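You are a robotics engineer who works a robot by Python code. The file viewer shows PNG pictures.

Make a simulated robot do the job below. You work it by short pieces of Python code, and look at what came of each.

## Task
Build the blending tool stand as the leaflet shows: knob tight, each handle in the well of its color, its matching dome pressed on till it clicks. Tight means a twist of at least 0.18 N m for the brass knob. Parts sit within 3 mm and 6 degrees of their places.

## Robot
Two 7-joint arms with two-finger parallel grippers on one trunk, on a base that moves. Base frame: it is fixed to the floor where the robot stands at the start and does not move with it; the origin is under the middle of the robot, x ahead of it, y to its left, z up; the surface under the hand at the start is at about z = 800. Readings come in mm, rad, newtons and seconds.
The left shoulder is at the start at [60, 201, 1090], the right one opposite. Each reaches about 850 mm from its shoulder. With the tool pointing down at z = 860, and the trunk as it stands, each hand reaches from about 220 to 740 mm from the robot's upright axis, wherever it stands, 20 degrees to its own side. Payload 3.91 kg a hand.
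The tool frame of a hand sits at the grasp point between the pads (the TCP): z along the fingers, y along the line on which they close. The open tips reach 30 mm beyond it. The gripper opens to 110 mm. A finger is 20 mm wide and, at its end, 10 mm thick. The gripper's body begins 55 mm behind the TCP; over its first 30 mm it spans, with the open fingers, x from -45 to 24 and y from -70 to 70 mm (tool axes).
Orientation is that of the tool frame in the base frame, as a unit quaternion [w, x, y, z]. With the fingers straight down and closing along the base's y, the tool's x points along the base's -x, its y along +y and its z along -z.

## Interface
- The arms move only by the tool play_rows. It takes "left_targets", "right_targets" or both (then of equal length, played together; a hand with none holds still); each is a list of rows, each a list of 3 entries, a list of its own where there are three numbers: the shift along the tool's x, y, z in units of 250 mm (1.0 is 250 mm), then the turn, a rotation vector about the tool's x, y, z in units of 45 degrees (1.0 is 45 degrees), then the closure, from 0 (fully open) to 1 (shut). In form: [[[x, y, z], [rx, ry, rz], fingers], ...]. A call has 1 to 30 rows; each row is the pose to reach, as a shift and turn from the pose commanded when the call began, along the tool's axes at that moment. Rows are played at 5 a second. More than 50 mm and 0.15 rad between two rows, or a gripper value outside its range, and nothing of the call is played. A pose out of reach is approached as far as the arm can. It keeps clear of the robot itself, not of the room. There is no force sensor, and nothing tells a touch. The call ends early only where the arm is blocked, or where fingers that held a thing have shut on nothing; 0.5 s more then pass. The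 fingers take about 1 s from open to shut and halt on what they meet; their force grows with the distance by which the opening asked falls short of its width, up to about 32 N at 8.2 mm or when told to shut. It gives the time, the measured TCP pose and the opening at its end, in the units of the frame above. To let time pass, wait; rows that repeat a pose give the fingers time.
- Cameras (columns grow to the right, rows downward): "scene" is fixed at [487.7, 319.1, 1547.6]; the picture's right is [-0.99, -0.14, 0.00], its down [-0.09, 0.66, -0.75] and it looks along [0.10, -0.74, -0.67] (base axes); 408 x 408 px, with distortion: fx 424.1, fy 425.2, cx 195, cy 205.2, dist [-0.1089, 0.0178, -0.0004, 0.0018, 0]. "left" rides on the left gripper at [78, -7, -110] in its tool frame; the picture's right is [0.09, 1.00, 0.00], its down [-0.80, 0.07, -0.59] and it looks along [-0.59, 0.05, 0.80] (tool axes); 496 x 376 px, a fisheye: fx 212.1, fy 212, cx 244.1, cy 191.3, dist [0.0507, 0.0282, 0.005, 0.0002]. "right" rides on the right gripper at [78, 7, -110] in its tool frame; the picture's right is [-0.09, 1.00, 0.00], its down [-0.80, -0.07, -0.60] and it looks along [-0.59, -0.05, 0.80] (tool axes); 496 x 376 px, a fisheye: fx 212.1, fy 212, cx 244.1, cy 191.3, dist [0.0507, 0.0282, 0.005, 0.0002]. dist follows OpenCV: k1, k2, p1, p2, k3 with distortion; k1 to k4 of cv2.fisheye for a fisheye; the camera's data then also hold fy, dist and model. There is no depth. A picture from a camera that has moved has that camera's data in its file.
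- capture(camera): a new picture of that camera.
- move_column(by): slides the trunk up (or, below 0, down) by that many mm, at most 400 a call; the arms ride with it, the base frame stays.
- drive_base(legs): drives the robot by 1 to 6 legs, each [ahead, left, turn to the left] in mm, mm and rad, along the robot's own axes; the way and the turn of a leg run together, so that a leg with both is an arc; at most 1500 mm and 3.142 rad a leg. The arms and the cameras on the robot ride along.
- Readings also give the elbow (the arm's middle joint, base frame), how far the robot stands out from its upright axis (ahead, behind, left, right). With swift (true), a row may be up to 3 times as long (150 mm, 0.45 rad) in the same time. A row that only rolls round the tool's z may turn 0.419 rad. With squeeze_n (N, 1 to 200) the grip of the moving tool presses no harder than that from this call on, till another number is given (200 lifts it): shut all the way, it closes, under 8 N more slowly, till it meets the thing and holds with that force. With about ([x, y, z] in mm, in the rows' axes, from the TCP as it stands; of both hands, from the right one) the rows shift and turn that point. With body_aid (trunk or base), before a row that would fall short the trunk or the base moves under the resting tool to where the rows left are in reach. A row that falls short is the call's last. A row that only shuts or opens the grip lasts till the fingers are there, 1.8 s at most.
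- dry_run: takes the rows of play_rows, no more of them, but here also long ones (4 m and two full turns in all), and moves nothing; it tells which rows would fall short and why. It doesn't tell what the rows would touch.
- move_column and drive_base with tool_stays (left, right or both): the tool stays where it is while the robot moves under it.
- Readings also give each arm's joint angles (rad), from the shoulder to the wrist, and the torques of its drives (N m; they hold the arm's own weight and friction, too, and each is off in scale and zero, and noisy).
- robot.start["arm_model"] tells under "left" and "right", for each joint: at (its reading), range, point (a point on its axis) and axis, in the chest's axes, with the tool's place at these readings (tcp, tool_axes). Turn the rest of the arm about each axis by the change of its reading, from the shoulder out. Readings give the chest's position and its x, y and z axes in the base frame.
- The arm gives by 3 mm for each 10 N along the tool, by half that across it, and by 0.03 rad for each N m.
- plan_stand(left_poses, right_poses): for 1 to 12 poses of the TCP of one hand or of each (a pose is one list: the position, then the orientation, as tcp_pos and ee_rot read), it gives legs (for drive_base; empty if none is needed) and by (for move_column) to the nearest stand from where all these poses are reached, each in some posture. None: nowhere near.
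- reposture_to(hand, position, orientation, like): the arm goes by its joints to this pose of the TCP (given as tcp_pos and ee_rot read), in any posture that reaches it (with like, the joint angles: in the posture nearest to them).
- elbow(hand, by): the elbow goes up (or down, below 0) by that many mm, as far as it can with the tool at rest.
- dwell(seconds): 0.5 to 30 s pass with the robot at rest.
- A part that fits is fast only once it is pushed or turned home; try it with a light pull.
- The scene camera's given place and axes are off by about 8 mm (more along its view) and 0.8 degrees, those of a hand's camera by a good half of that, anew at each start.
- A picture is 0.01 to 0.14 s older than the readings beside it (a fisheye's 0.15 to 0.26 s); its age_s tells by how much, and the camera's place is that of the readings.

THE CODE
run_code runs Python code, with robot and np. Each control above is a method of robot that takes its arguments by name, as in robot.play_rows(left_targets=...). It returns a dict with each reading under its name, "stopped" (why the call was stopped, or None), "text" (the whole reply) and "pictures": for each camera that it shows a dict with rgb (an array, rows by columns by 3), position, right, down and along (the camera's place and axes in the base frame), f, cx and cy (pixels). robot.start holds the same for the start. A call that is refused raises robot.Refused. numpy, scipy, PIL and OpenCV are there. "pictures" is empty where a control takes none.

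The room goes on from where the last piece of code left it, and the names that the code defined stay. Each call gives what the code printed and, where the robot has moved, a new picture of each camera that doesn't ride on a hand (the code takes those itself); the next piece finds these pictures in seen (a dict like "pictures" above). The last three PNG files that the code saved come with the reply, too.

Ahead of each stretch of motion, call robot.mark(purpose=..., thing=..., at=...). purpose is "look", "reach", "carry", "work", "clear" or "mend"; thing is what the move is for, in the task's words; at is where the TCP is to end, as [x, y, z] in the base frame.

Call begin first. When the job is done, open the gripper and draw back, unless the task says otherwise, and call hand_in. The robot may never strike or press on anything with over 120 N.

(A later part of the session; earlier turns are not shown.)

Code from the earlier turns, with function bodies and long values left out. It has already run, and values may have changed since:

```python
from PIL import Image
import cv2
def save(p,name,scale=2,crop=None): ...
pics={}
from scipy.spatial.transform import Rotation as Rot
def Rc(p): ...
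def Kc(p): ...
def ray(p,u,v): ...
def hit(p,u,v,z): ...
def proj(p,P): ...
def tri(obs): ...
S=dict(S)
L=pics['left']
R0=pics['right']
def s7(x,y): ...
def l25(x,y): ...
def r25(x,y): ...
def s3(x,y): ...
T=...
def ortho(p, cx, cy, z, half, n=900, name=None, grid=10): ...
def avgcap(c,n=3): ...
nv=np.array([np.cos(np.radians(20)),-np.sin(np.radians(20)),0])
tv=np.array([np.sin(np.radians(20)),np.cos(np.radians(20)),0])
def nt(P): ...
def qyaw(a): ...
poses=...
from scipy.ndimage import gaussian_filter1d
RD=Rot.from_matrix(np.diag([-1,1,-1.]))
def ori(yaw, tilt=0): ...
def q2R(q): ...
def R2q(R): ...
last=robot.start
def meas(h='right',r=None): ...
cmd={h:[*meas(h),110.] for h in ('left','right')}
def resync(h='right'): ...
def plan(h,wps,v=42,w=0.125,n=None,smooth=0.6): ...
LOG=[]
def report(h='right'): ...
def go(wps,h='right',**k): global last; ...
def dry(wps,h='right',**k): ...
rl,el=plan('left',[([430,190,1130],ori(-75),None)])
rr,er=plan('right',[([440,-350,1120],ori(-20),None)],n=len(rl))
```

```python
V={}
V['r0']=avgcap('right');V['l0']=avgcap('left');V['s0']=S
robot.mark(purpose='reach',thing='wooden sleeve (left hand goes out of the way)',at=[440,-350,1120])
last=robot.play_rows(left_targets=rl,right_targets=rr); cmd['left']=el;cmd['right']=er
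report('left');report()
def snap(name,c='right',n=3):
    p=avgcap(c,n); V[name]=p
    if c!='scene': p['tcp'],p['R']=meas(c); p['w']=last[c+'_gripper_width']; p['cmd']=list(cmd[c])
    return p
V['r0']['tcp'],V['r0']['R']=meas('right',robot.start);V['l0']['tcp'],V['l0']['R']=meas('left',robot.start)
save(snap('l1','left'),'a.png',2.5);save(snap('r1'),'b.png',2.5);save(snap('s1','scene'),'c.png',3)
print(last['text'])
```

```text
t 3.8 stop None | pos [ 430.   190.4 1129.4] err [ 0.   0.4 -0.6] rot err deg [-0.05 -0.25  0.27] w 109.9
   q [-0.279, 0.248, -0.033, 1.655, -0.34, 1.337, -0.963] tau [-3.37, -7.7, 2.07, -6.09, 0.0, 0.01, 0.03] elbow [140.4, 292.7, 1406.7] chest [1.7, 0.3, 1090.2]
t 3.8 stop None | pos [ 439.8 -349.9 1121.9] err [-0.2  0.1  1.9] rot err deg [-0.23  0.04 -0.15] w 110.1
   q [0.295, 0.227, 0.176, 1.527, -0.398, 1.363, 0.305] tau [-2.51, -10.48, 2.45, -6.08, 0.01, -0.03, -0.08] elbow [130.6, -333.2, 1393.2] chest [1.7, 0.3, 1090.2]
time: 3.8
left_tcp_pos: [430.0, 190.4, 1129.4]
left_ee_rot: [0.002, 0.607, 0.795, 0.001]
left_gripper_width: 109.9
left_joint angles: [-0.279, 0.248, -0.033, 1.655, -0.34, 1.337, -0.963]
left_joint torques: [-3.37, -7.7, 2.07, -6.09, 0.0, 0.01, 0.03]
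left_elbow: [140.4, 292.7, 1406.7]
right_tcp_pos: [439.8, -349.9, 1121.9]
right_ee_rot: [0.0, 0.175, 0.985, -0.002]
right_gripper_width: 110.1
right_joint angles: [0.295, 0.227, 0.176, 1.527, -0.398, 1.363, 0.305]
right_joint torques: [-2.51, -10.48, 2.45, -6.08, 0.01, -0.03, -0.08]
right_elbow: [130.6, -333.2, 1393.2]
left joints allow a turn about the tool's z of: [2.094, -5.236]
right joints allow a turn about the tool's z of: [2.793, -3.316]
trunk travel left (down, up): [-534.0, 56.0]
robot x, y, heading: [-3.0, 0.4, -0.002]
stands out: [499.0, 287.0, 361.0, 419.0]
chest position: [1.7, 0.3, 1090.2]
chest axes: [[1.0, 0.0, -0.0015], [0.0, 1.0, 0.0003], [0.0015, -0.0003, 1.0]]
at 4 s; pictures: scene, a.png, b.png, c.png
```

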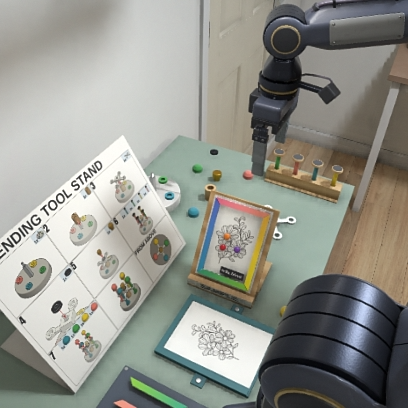

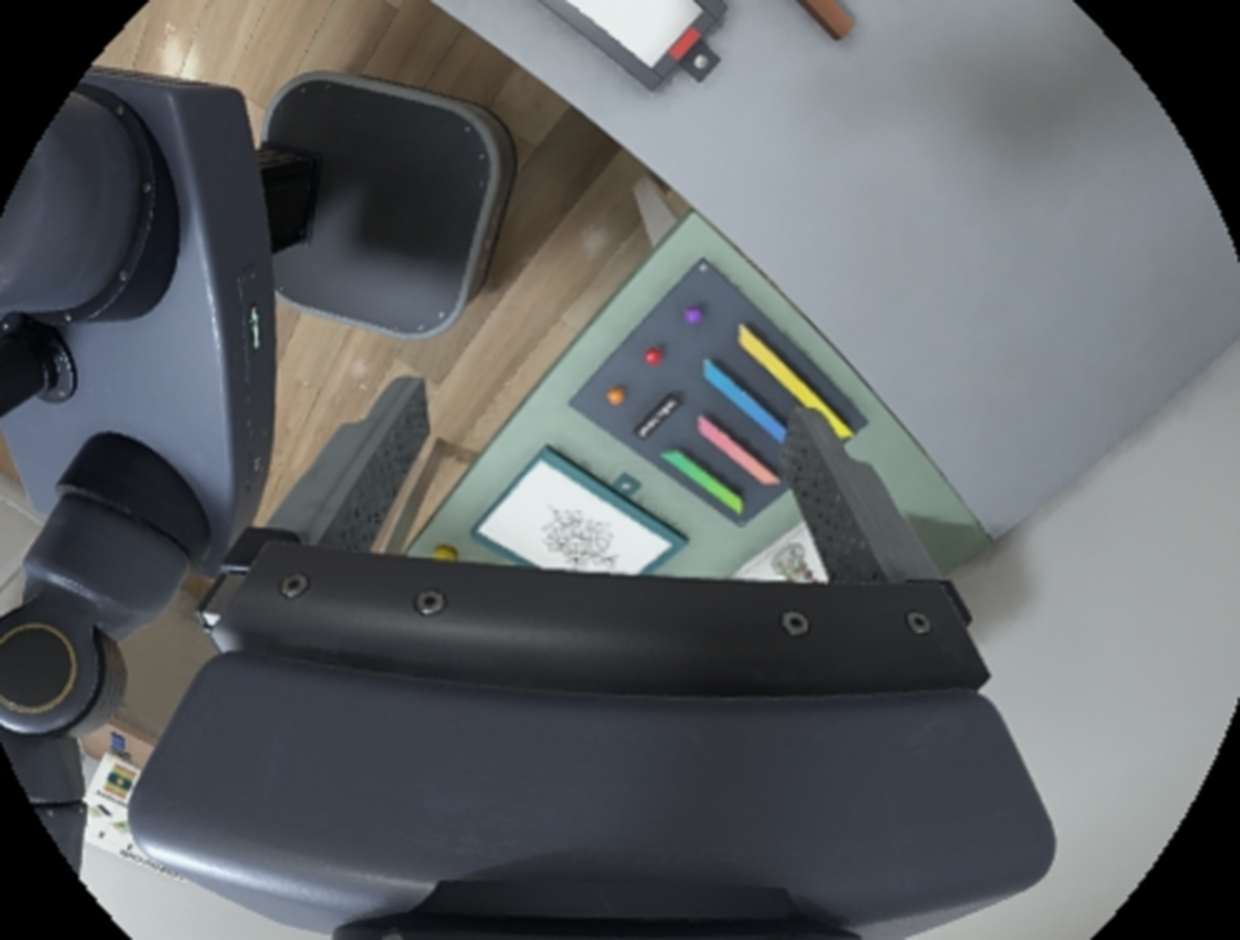

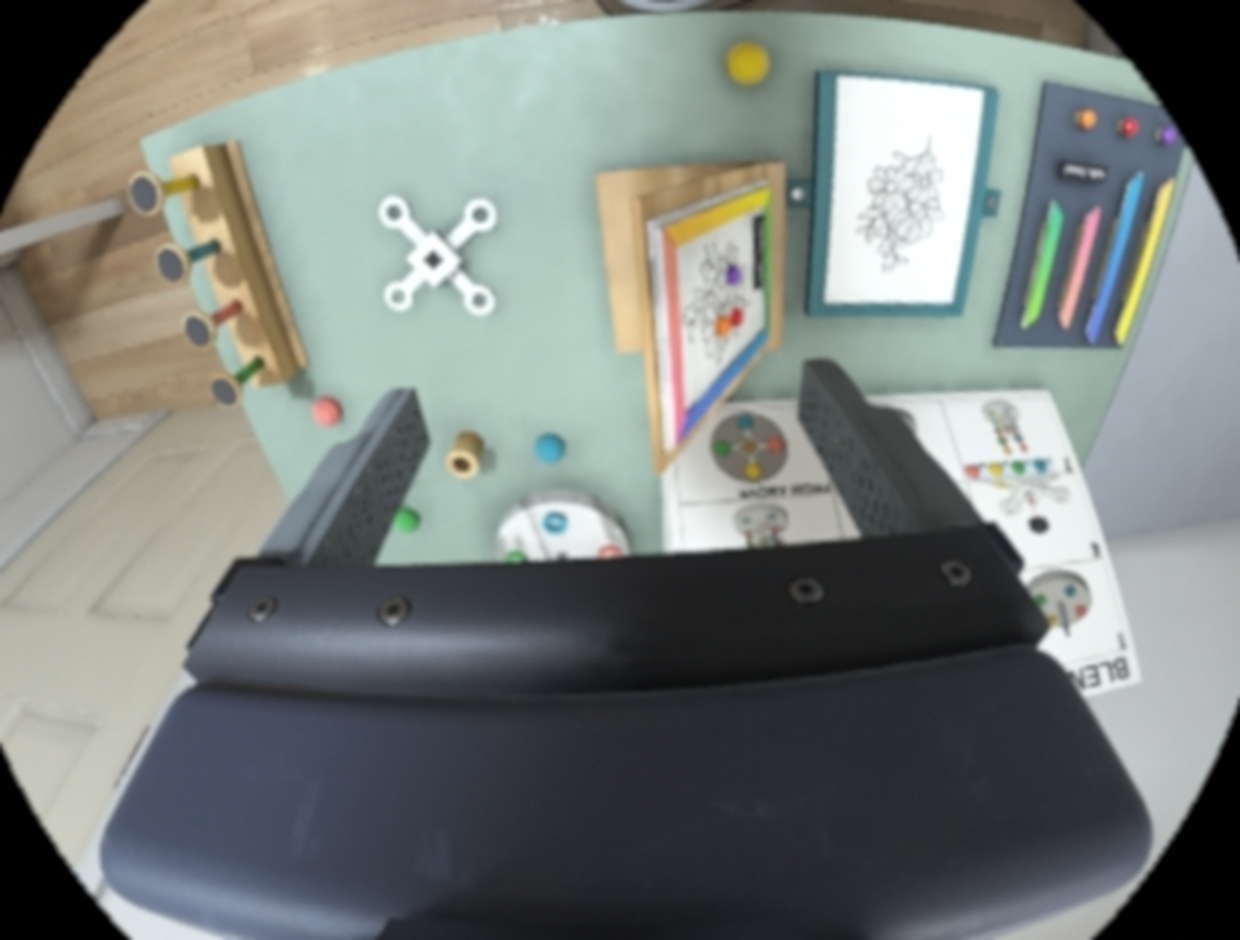

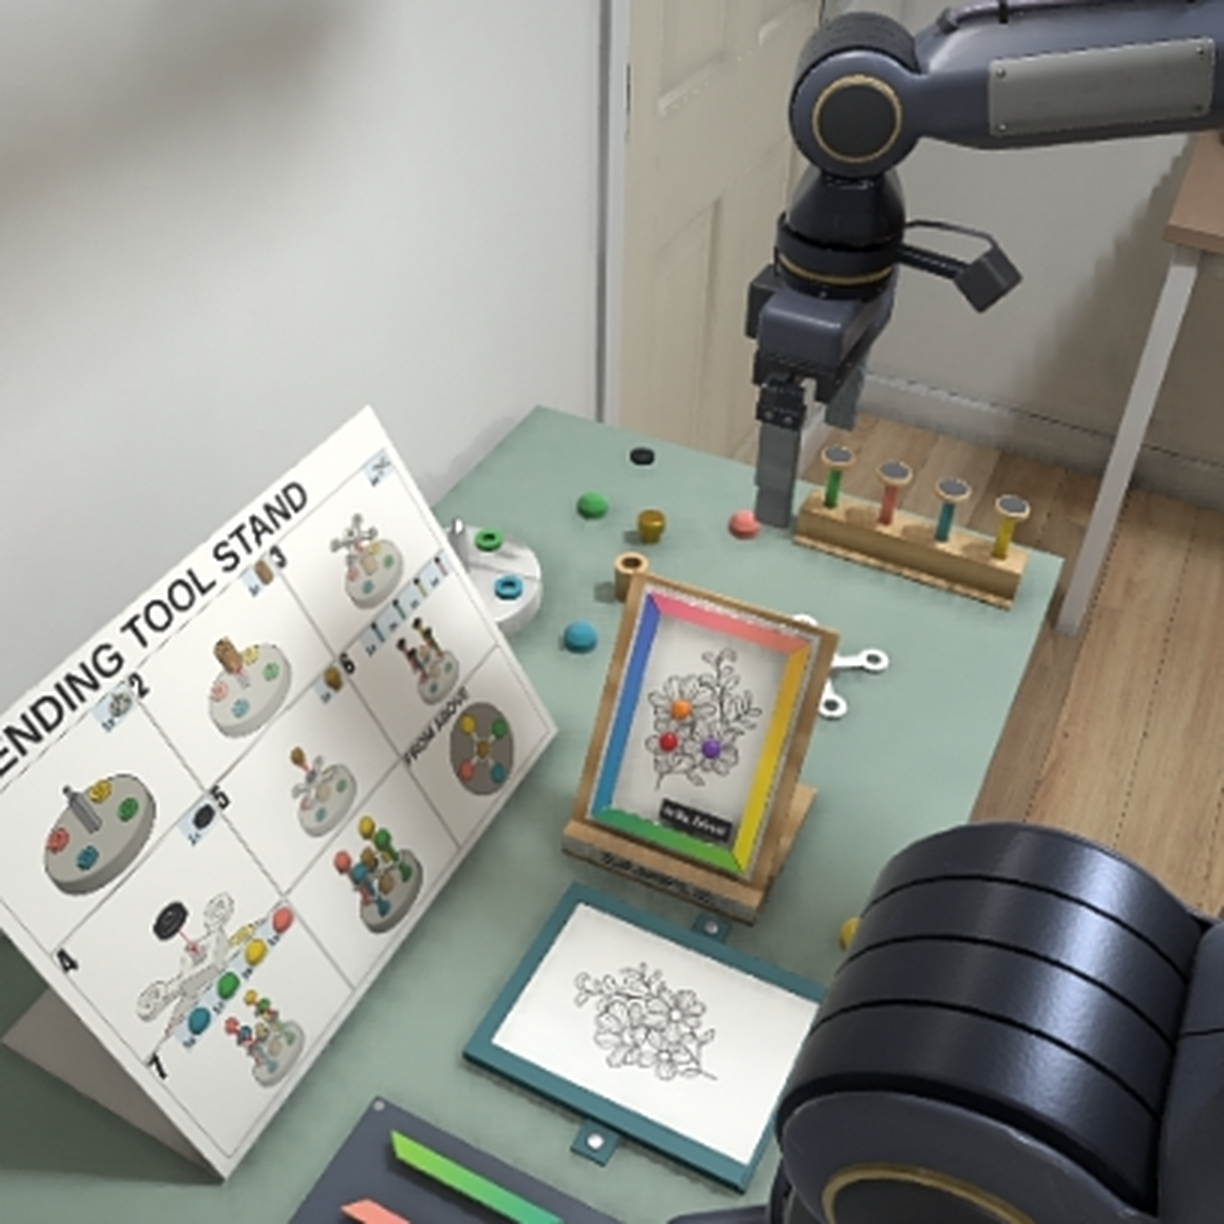

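```python
def px(n,x,y,s=2.5,o=(0,0)): return (V[n],o[0]+(x+.5)/s-.5,o[1]+(y+.5)/s-.5)
def hity(p,u,v,y):
    d=ray(p,u,v); o=p['position']; return o+d*(y-o[1])/d[1]
for nm,(x,y) in dict(logo=(256,326),top=(222,330),bot=(276,322),neck=(45,360)).items(): print(nm,hity(*px('l1',x,y),0))
for nm,(x,y) in dict(cl_top=(172,90),cl_bot=(243,92),cr_top=(205,572),cr_bot=(245,545)).items(): print(nm,[hit(*px('l1',x,y),z) for z in (800,850,900,950)])
for nm,(x,y) in dict(col1=(318,157),col2=(307,240),b1=(330,72),b2=(515,165),b3=(480,280),b4=(415,340),b5=(300,305)).items(): print(nm,[hit(*px('l1',x,y),z) for z in (200,250)])
T={'gdome':[(405,527),(405,520)],'sleevetop':[(488,505),(461,464)],'bdome':[(562,509),(549,448)],'ydome':[(842,284),(748,63)],'gh':[(303,390),(222,392)],'ph':[(300,330),(196,332)],'bh':[(300,263),(170,265)],'yh':[(302,188),(144,193)],'c1':[(514,283),(393,212)],'c2':[(590,316),(480,215)],'hub':[(535,338),(433,260)],'corner':[(283,101),(141,139)],'e1':[(696,322),(597,174)],'e2':[(653,459),(617,352)]}
for k,(a,b) in T.items(): print(k,*tri([px('r0',*a),px('r1',*b)]))
save(V['l1'],'a.png',5,(0,10,220,260))
```

```text
logo [116.86   0.   777.51]
top [ 93.     0.   803.19]
bot [129.25   0.   758.15]
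neck [-11.66   0.   928.08]
cl_top [array([ 29.22, 212.3 , 800.  ]), array([ 71.63, 218.27, 850.  ]), array([114.05, 224.25, 900.  ]), array([156.46, 230.23, 950.  ])]
cl_bot [array([101.31, 221.06, 800.  ]), array([135.51, 226.04, 850.  ]), array([169.7 , 231.02, 900.  ]), array([203.89, 235.99, 950.  ])]
cr_top [array([  16.63, -405.82,  800.  ]), array([  60.48, -329.35,  850.  ]), array([ 104.33, -252.87,  900.  ]), array([ 148.18, -176.4 ,  950.  ])]
cr_bot [array([  96.19, -312.2 ,  800.  ]), array([ 130.96, -246.4 ,  850.  ]), array([ 165.74, -180.61,  900.  ]), array([ 200.51, -114.81,  950.  ])]
col1 [array([-125.21,   68.92,  200.  ]), array([-99.87,  78.34, 250.  ])]
col2 [array([-125.81, -102.34,  200.  ]), array([-100.44,  -84.67,  250.  ])]
b1 [array([-130.26,  229.73,  200.  ]), array([-104.68,  231.42,  250.  ])]
b2 [array([257.06, 151.49, 200.  ]), array([263.99, 156.94, 250.  ])]
b3 [array([253.24, -85.06, 200.  ]), array([260.36, -68.22, 250.  ])]
b4 [array([ 147.22, -255.9 ,  200.  ]), array([ 159.44, -230.83,  250.  ])]
b5 [array([-128.5, -250.7,  200. ]), array([-103.  , -225.89,  250.  ])]
gdome [ 609.25 -686.7   803.05] [array([ 0.1, -0.2]), array([-0.1,  0.2])]
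sleevetop [ 560.03 -564.27  833.1 ] [array([ 0.3, -0.4]), array([-0.2,  0.5])]
bdome [ 597.07 -493.05  801.9 ] [array([ 0.3, -0.4]), array([-0.2,  0.6])]
ydome [ 360.52 -208.49  805.92] [array([ 1. , -0.4]), array([-0.9,  1. ])]
gh [ 378.92 -674.91  895.14] [array([ 0.2, -0.3]), array([-0.1,  0.3])]
ph [ 328.69 -657.9   893.32] [array([ 0.3, -0.4]), array([-0.2,  0.4])]
bh [ 277.69 -637.99  893.69] [array([ 0.5, -0.6]), array([-0.3,  0.7])]
yh [ 226.08 -619.1   893.2 ] [array([ 0.6, -0.7]), array([-0.4,  0.8])]
c1 [ 341.18 -498.8   805.56] [array([ 0.7, -0.7]), array([-0.5,  0.9])]
c2 [ 378.83 -437.17  805.54] [array([ 0.5, -0.5]), array([-0.4,  0.7])]
hub [ 390.98 -487.05  814.6 ] [array([ 0.6, -0.6]), array([-0.4,  0.8])]
corner [ 150.07 -671.34  798.53] [array([ 0.7, -0.7]), array([-0.3,  0.8])]
e1 [ 392.42 -342.83  803.27] [array([ 0.8, -0.6]), array([-0.6,  1. ])]
e2 [ 529.31 -389.41  815.56] [array([ 0.5, -0.5]), array([-0.4,  0.8])]
at 4 s; pictures: a.png
```

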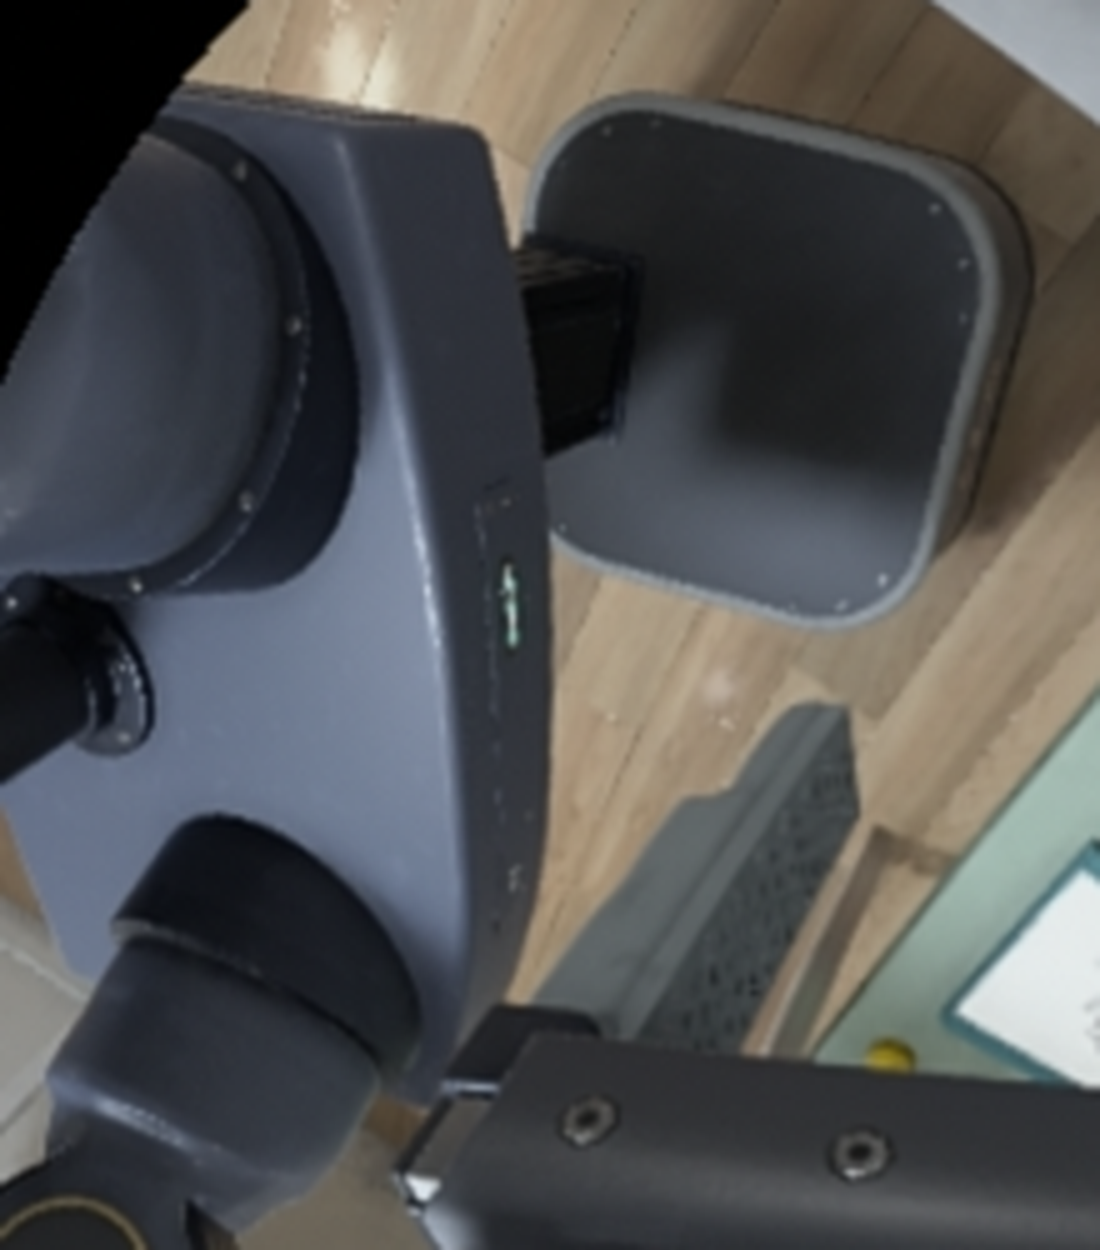

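```python
def test(B,hd):
    Rb=Rot.from_euler('z',hd,degrees=True)
    L_=[('sleeve',[560,-564,845],-20),('post',[705,-520,870],-20),('cross',[391,-487,833],-33),('washer',[570,-750,832],-40),('ywell',[756,-543,1010],-20),('ywell2',[756,-543,900],-20),('gh',[379,-675,900],-110),('yh up',[226,-619,1000],-110),('yh',[226,-619,900],-110),('yh up',[226,-619,1000],-110),('ydome up',[360,-208,1060],-70),('ydome',[360,-208,832],-70)]
    rows=[];p0,Rr,_=cmd['right']
    for nm,p,y in L_:
        pp=Rb.inv().apply(np.array(p)-np.r_[B,0]); R=ori(y-hd)
        rows.append([(Rr.inv().apply(pp-p0)/250).tolist(),((Rr.inv()*R).as_rotvec()/(np.pi/4)).tolist(),0.5])
        print(nm,robot.plan_stand(right_poses=[list(pp)+R2q(R)])['text'].replace('\n',' '))
    print(robot.dry_run(right_targets=rows)['text'])
test([54,-232],20)
```

```text
sleeve legs: [] by: 0.0
post legs: [[75.0, 0.0, 0.0]] by: 0.0
cross legs: [] by: 0.0
washer legs: [] by: 0.0
ywell legs: [[75.0, -75.0, 0.0]] by: 0.0
ywell2 legs: [[75.0, -75.0, 0.0]] by: 0.0
gh legs: [] by: 0.0
yh up legs: [] by: 0.0
yh legs: [] by: 0.0
yh up legs: [] by: 0.0
ydome up legs: [] by: 0.0
ydome legs: [] by: 0.0
right hand would fall short: row 11, 12 (row 11: the arm would meet the robot's body; short by 292.0 mm and 0.471 rad; another posture of the arm reaches the last pose; with body_aid the robot looks for a place from which the rows are in reach)
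at 4 s; pictures: scene
```

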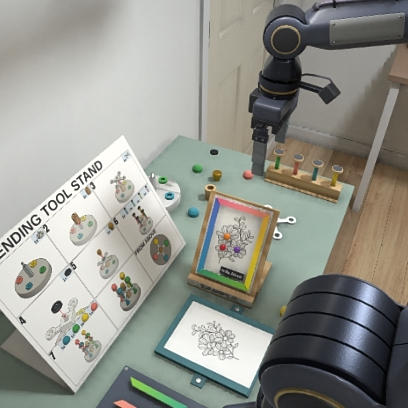

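```python
def test2(B,hd,L_):
    Rb=Rot.from_euler('z',hd,degrees=True); rows=[];p0,Rr,_=cmd['right']
    for p,y in L_:
        pp=Rb.inv().apply(np.array(p)-np.r_[B,0]); R=ori(y-hd)
        rows.append([(Rr.inv().apply(pp-p0)/250).tolist(),((Rr.inv()*R).as_rotvec()/(np.pi/4)).tolist(),0.5])
    print(B,hd,robot.dry_run(right_targets=rows)['text'])
for B,hd in [([54,-232],20),([72,-240],20),([85,-230],15)]:
    test2(B,hd,[([560,-564,845],-20),([705,-520,870],-20),([775,-550,900],-20),([775,-550,1020],-20),([400,-650,1020],-70),([226,-619,1000],-80),([226,-619,890],-80)])
    for y in (-20,-50,-70,70,110):
        test2(B,hd,[([600,-480,1060],-20),([360,-208,1060],y),([360,-208,832],y)])
```

```text
[54, -232] 20 every row is in reach
[54, -232] 20 every row is in reach
[54, -232] 20 every row is in reach
[54, -232] 20 every row is in reach
[54, -232] 20 every row is in reach
[54, -232] 20 every row is in reach
[72, -240] 20 every row is in reach
[72, -240] 20 every row is in reach
[72, -240] 20 every row is in reach
[72, -240] 20 every row is in reach
[72, -240] 20 every row is in reach
[72, -240] 20 every row is in reach
[85, -230] 15 every row is in reach
[85, -230] 15 every row is in reach
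[85, -230] 15 every row is in reach
[85, -230] 15 every row is in reach
[85, -230] 15 every row is in reach
[85, -230] 15 every row is in reach
at 4 s; pictures: scene
```

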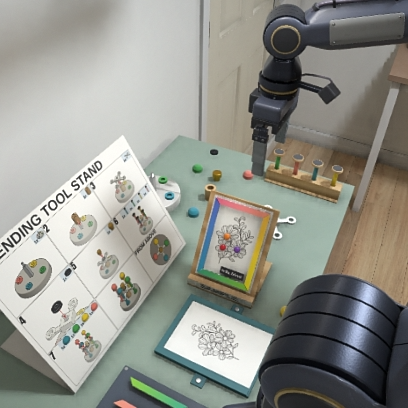

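```python
robot.mark(purpose='reach',thing='wooden sleeve',at=[605,-419,1120])
last=robot.drive_base(legs=[[32,-251,0.35]])
print(last['text'])
resync('left');resync('right')
save(snap('l2','left'),'a.png',2.5);save(snap('r2'),'b.png',2.5)
```

```text
time: 5.9
left_tcp_pos: [411.5, 84.4, 1129.4]
left_ee_rot: [0.001, 0.46, 0.888, 0.001]
left_gripper_width: 109.9
left_joint angles: [-0.279, 0.248, -0.033, 1.655, -0.34, 1.337, -0.963]
left_joint torques: [-3.42, -7.89, 2.16, -6.15, -0.01, 0.08, 0.02]
left_elbow: [105.3, 81.8, 1406.8]
right_tcp_pos: [607.9, -420.3, 1121.6]
right_ee_rot: [0.0, 0.002, 1.0, -0.001]
right_gripper_width: 110.1
right_joint angles: [0.295, 0.227, 0.176, 1.527, -0.398, 1.363, 0.305]
right_joint torques: [-3.01, -9.88, 2.65, -6.37, 0.01, 0.04, -0.1]
right_elbow: [314.1, -511.6, 1392.6]
trunk travel left (down, up): [-534.0, 56.0]
robot x, y, heading: [75.1, -238.3, 0.344]
stands out: [499.0, 287.0, 360.0, 420.0]
chest position: [77.3, -239.6, 1090.2]
chest axes: [[0.9398, 0.3417, -0.0016], [-0.3417, 0.9398, 0.0006], [0.0017, 0.0, 1.0]]
at 6 s; pictures: scene, a.png, b.png
```

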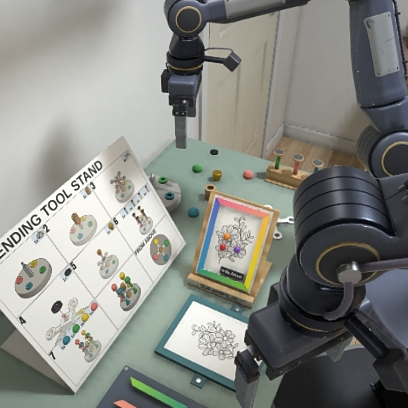

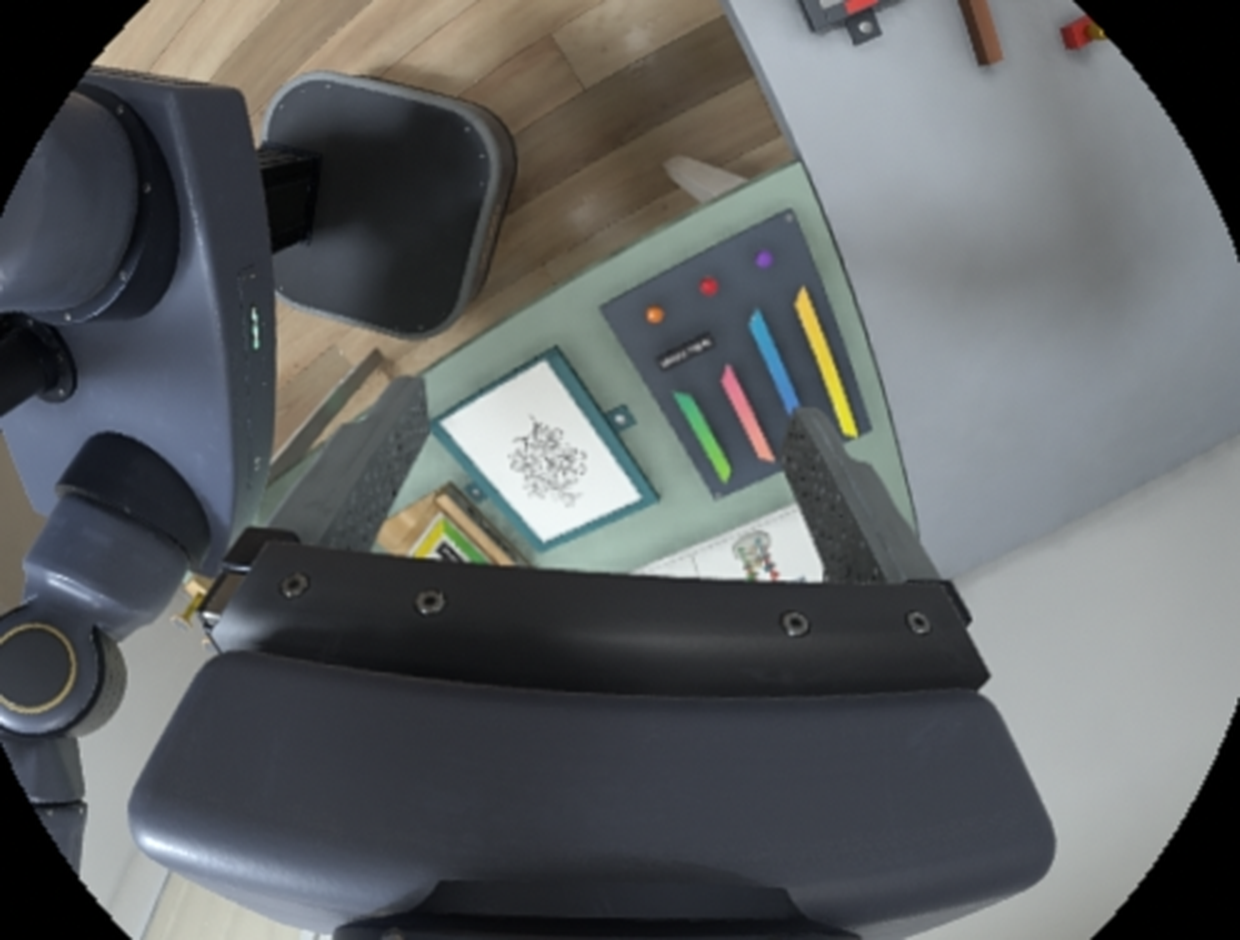

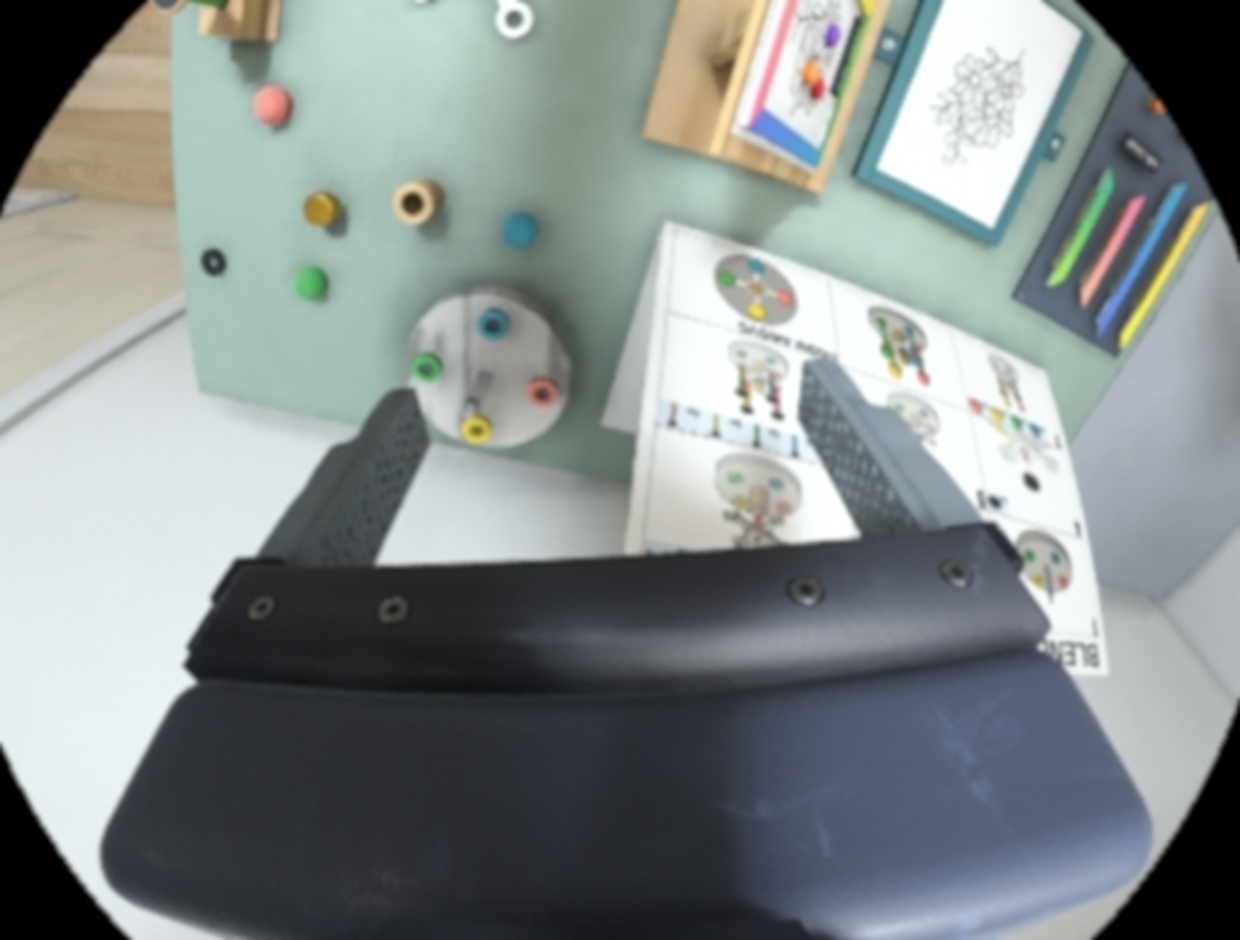

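```python
T={'gdome':dict(r0=(405,527),r1=(405,520),r2=(311,283)),'sleevetop':dict(r0=(488,505),r1=(461,464),r2=(413,203)),'bdome':dict(r0=(562,509),r1=(549,448),r2=(520,230)),
'pdome':dict(r1=(326,411),r2=(272,104)),'bwell':dict(r1=(555,522),r2=(493,324)),'e2':dict(r0=(653,459),r1=(617,352),r2=(642,136)),'leafBR':dict(r0=(659,506),r2=(665,222)),'leafBL':dict(r1=(1049,390),r2=(1046,370)),'leafTL':dict(r1=(1141,681),r2=(1109,673)),
'screw1':dict(r1=(798,194),r2=(889,44)),'screw2':dict(r1=(992,203),r2=(1055,145)),'c3':dict(r0=(556,381),r1=(479,300),r2=(514,19))}
for k,d in T.items():
    X,e=tri([px(n,*a) for n,a in d.items()]); print(k,X,nt(X),e)
for k,a,z in [('g',(426,368),825),('y',(476,430),825),('p',(543,393),825),('b',(493,324),825),('leafback',(602,425),797),('leafBR',(665,222),797),('wall',(560,470),797),('wall',(300,415),797),('corner',(199,391),797),('washer',(213,262),803),('knob',(319,208),825)]:
    X=hit(*px('r2',*a),z);print(k,X,nt(X))
save(V['r2'],'a.png',7,(70,60,270,210))
save(avgcap('scene'),'b.png',8,(140,0,260,160))
```

```text
gdome [ 607.85 -684.77  804.69] [ 805.4  -435.57  804.69] [array([ 0.4, -0.2]), array([-0. ,  0.1]), array([-0.5,  0.2])]
sleevetop [ 557.91 -562.19  836.12] [ 716.54 -337.47  836.12] [array([ 0.6, -0.3]), array([-0.3,  0.2]), array([-0.5,  0.2])]
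bdome [ 595.15 -491.92  804.57] [ 727.51 -258.7   804.57] [array([ 0.6, -0.4]), array([-0.3,  0.4]), array([-0.3,  0.1])]
pdome [ 457.18 -670.89  807.22] [ 659.07 -474.06  807.22] [array([-0.1,  0. ]), array([0.1, 0. ])]
bwell [ 664.05 -520.94  825.87] [ 802.18 -262.4   825.87] [array([-0.3, -0. ]), array([0.3, 0.1])]
e2 [ 532.63 -390.43  809.59] [ 634.04 -184.71  809.59] [array([ 0. , -0.7]), array([-0.2,  1.2]), array([ 0.6, -0.3])]
leafBR [ 598.94 -382.58  808.43] [ 693.67 -154.66  808.43] [array([1.5, 0. ]), array([-2.1, -0. ])]
leafBL [743.42  21.31 804.73] [691.3  274.29 804.73] [array([-0.3, -0.1]), array([0.2, 0.2])]
leafTL [ 886.51  -31.3  1066.8 ] [ 843.75  273.79 1066.8 ] [array([-0.2, -0.2]), array([0.2, 0.3])]
screw1 [ 464.69 -203.35  806.18] [506.22 -32.16 806.18] [array([0., 0.]), array([-0., -0.])]
screw2 [526.71 -33.71 802.08] [506.48 148.47 802.08] [array([-0.3, -0.1]), array([0.2, 0.1])]
c3 [ 439.15 -474.44  805.95] [ 574.93 -295.63  805.95] [array([ 1.1, -0.5]), array([-0.5,  0.7]), array([-0.6,  0.2])]
g [ 695.3  -588.52  825.  ] [ 854.65 -315.22  825.  ]
y [ 761.5  -558.18  825.  ] [ 906.49 -264.07  825.  ]
p [ 730.9  -490.87  825.  ] [ 854.7  -211.28  825.  ]
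b [ 663.99 -521.81  825.  ] [ 802.42 -263.24  825.  ]
leafback [ 784.04 -445.69  797.  ] [ 889.19 -150.66  797.  ]
leafBR [ 601.11 -377.66  797.  ] [ 694.03 -149.29  797.  ]
wall [ 832.43 -493.13  797.  ] [ 950.89 -178.69  797.  ]
wall [ 738.06 -754.08  797.  ] [ 951.46 -456.17  797.  ]
corner [ 692.08 -871.43  797.  ] [ 948.39 -582.17  797.  ]
washer [ 567.45 -780.07  803.  ] [ 800.03 -538.95  803.  ]
knob [ 546.19 -643.36  825.  ] [ 733.3  -417.76  825.  ]
at 6 s; pictures: a.png, b.png
```

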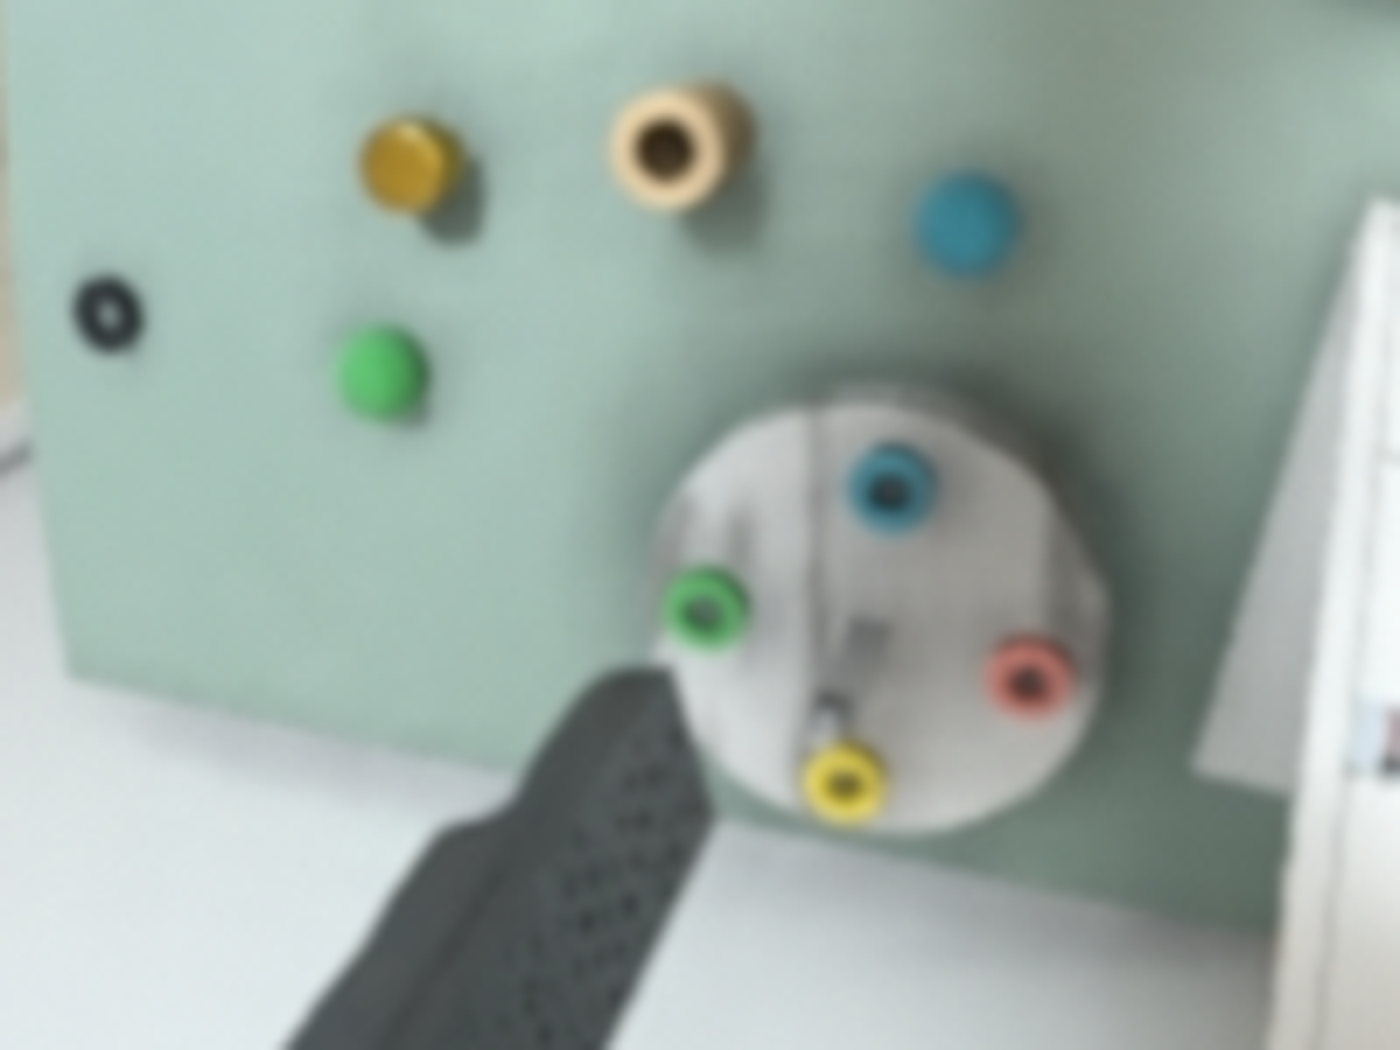

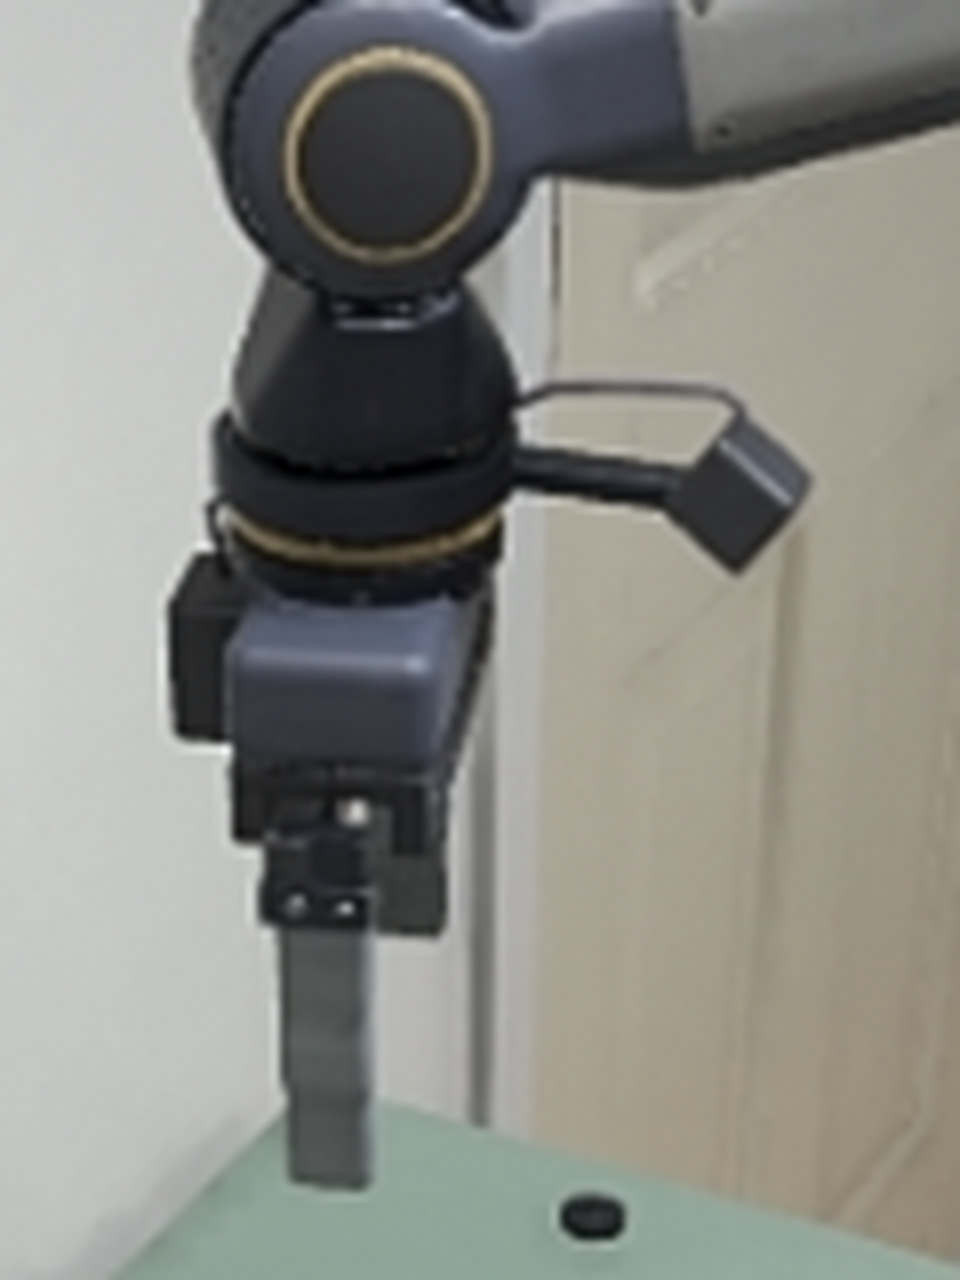

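```python
robot.mark(purpose='reach',thing='wooden sleeve',at=[558,-562,845])
go([([580,-545,950],ori(-10),80)])
save(snap('r3'),'a.png',2.5)
def overlay(p,pts,name,crop,scale=6,col=(255,0,0)):
    im=Image.fromarray(np.clip(p['rgb'],0,255).astype(np.uint8)).crop(crop); im=np.array(im.resize((im.width*scale,im.height*scale),Image.BICUBIC))
    for u,v in np.reshape(pts,(-1,2)):
        cv2.circle(im,(int(round((u-crop[0]+.5)*scale-.5)),int(round((v-crop[1]+.5)*scale-.5))),1,col,-1)
    Image.fromarray(im).save(name)
def fingerpts(p):
    w=p['w']/2; a=np.linspace(0,1,12); P=[]
    for s in (-1,1):
        P+=[[-10+20*t,s*w,30] for t in a]+[[10,s*w,30-50*t] for t in a]+[[-10,s*w,30-50*t] for t in a]+[[10,s*(w+10*t),30] for t in a]
    return p['tcp']+p['R'].apply(P)
overlay(V['r3'],proj(V['r3'],fingerpts(V['r3'])),'b.png',(130,110,360,240))
```

```text
t 8.1 stop None | pos [ 581.1 -544.2  949.3] err [ 1.1  0.8 -0.7] rot err deg [0.12 0.1  0.13] w 81.6
   q [0.6, 0.351, -0.016, 1.787, -0.38, 0.833, 0.14] tau [-3.06, -12.07, 1.9, -4.94, -0.08, 0.11, -0.06] elbow [347.6, -538.0, 1365.4] chest [77.1, -239.5, 1090.2]
at 8 s; pictures: scene, a.png, b.png
```

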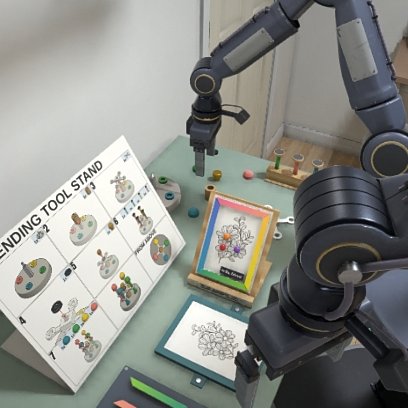

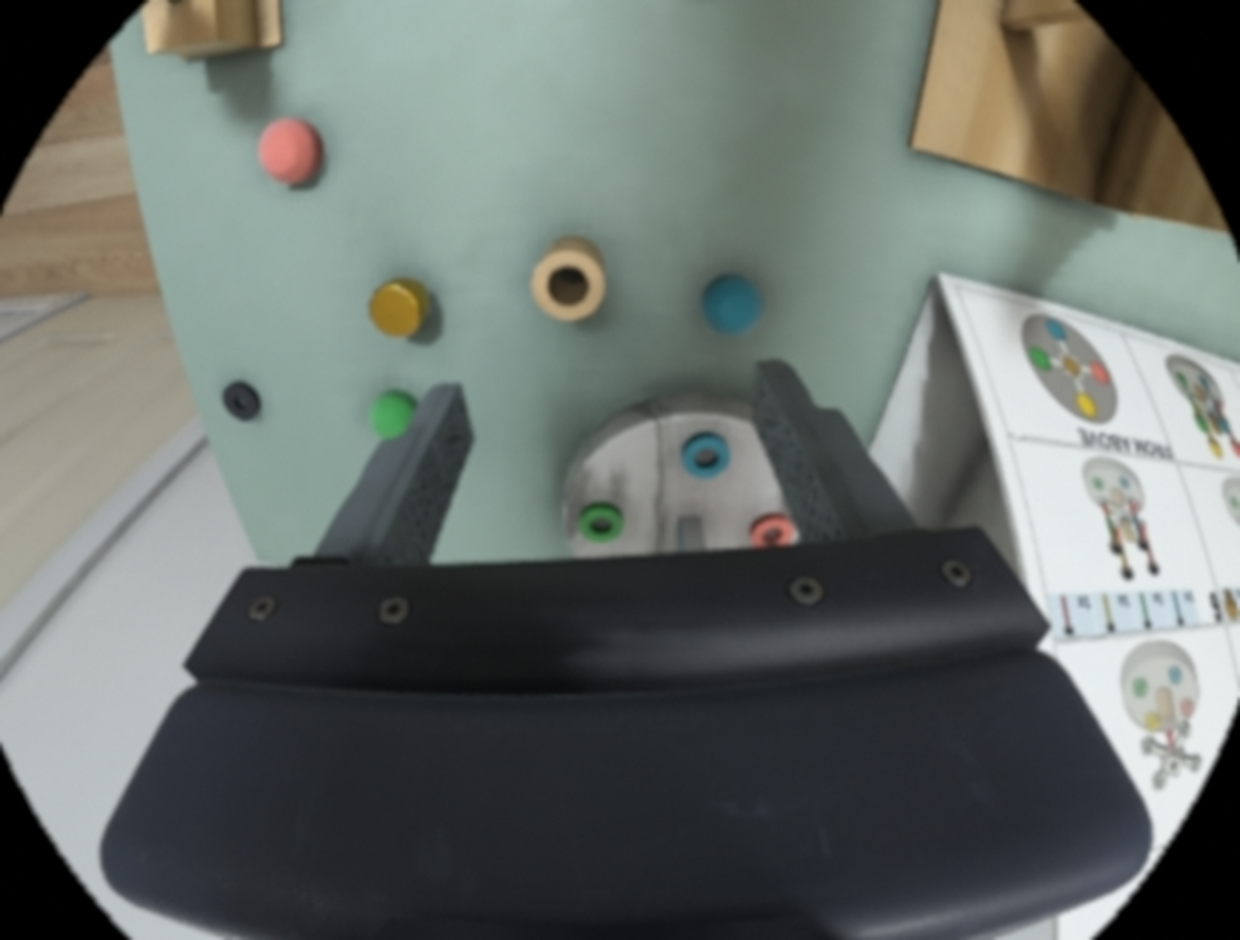

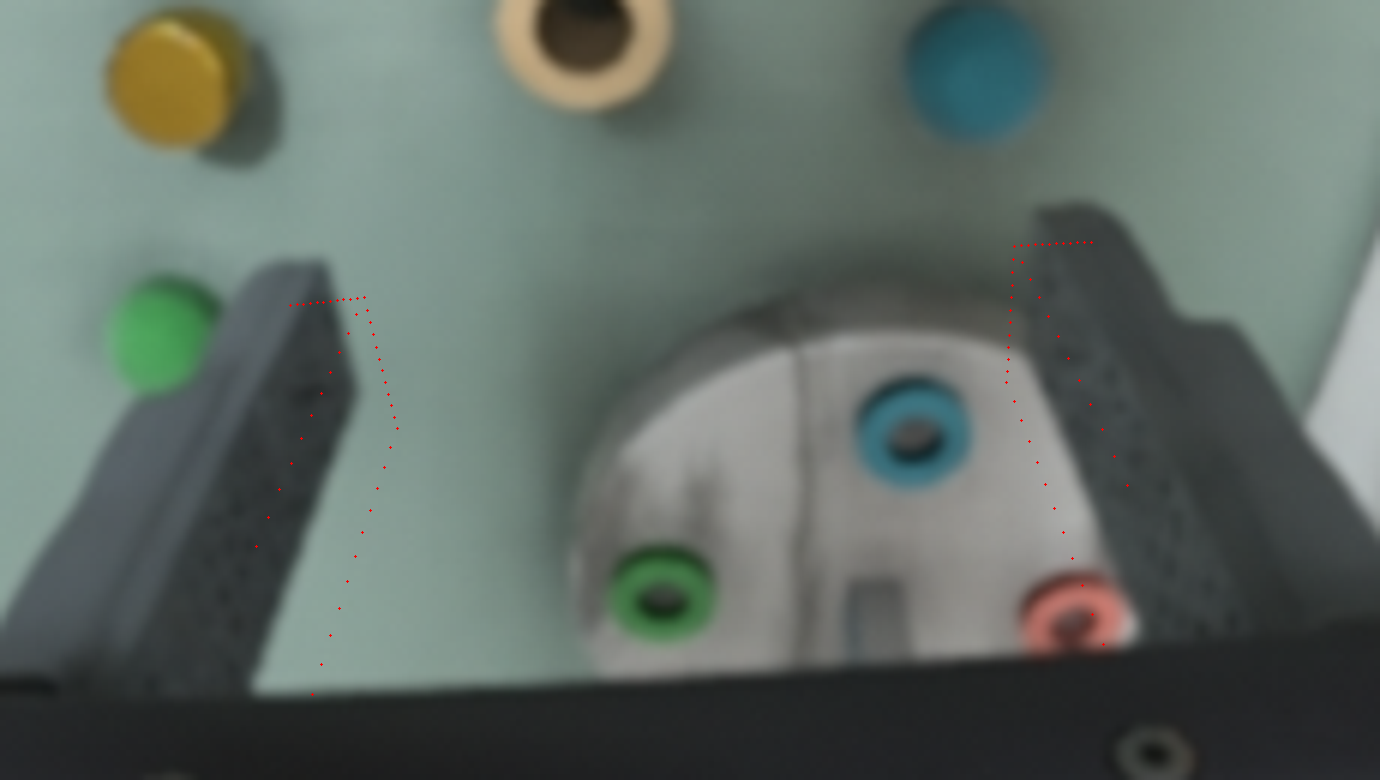

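```python
r=robot.capture(camera='right'); print(r['text']); print(r.keys())
for n in ['r0','r1','r2','r3']:
    p=V[n]; print(n,p['R'].inv().apply(p['position']-p['tcp']), np.degrees((p['R'].inv()*Rot.from_matrix(Rc(p))).as_rotvec()))
for n in ['l0','l1','l2']:
    p=V[n]; print(n,p['R'].inv().apply(p['position']-p['tcp']), np.degrees((p['R'].inv()*Rot.from_matrix(Rc(p))).as_rotvec()))
overlay(V['l2'],proj(V['l2'],fingerpts(V['l2'])),'a.png',(130,110,360,240))
overlay(V['r1'],proj(V['r1'],fingerpts(V['r1'])),'b.png',(130,110,360,240))
```

```text
taken
dict_keys(['stopped', 'text', 'taken', 'pictures'])
r0 [  78.22    5.22 -109.83] [-27.63 -30.2   91.51]
r1 [  78.28    5.55 -109.58] [-27.63 -30.02  91.47]
r2 [  78.83    6.77 -109.11] [-27.61 -30.11  91.45]
r3 [  79.84    6.75 -110.82] [-27.54 -30.25  91.54]
l0 [  77.21   -6.94 -109.46] [-29.48 -27.04  81.73]
l1 [  79.07   -7.87 -109.19] [-29.34 -27.08  81.76]
l2 [  78.17   -4.78 -110.18] [-29.51 -26.94  81.83]
at 8 s; pictures: a.png, b.png
```

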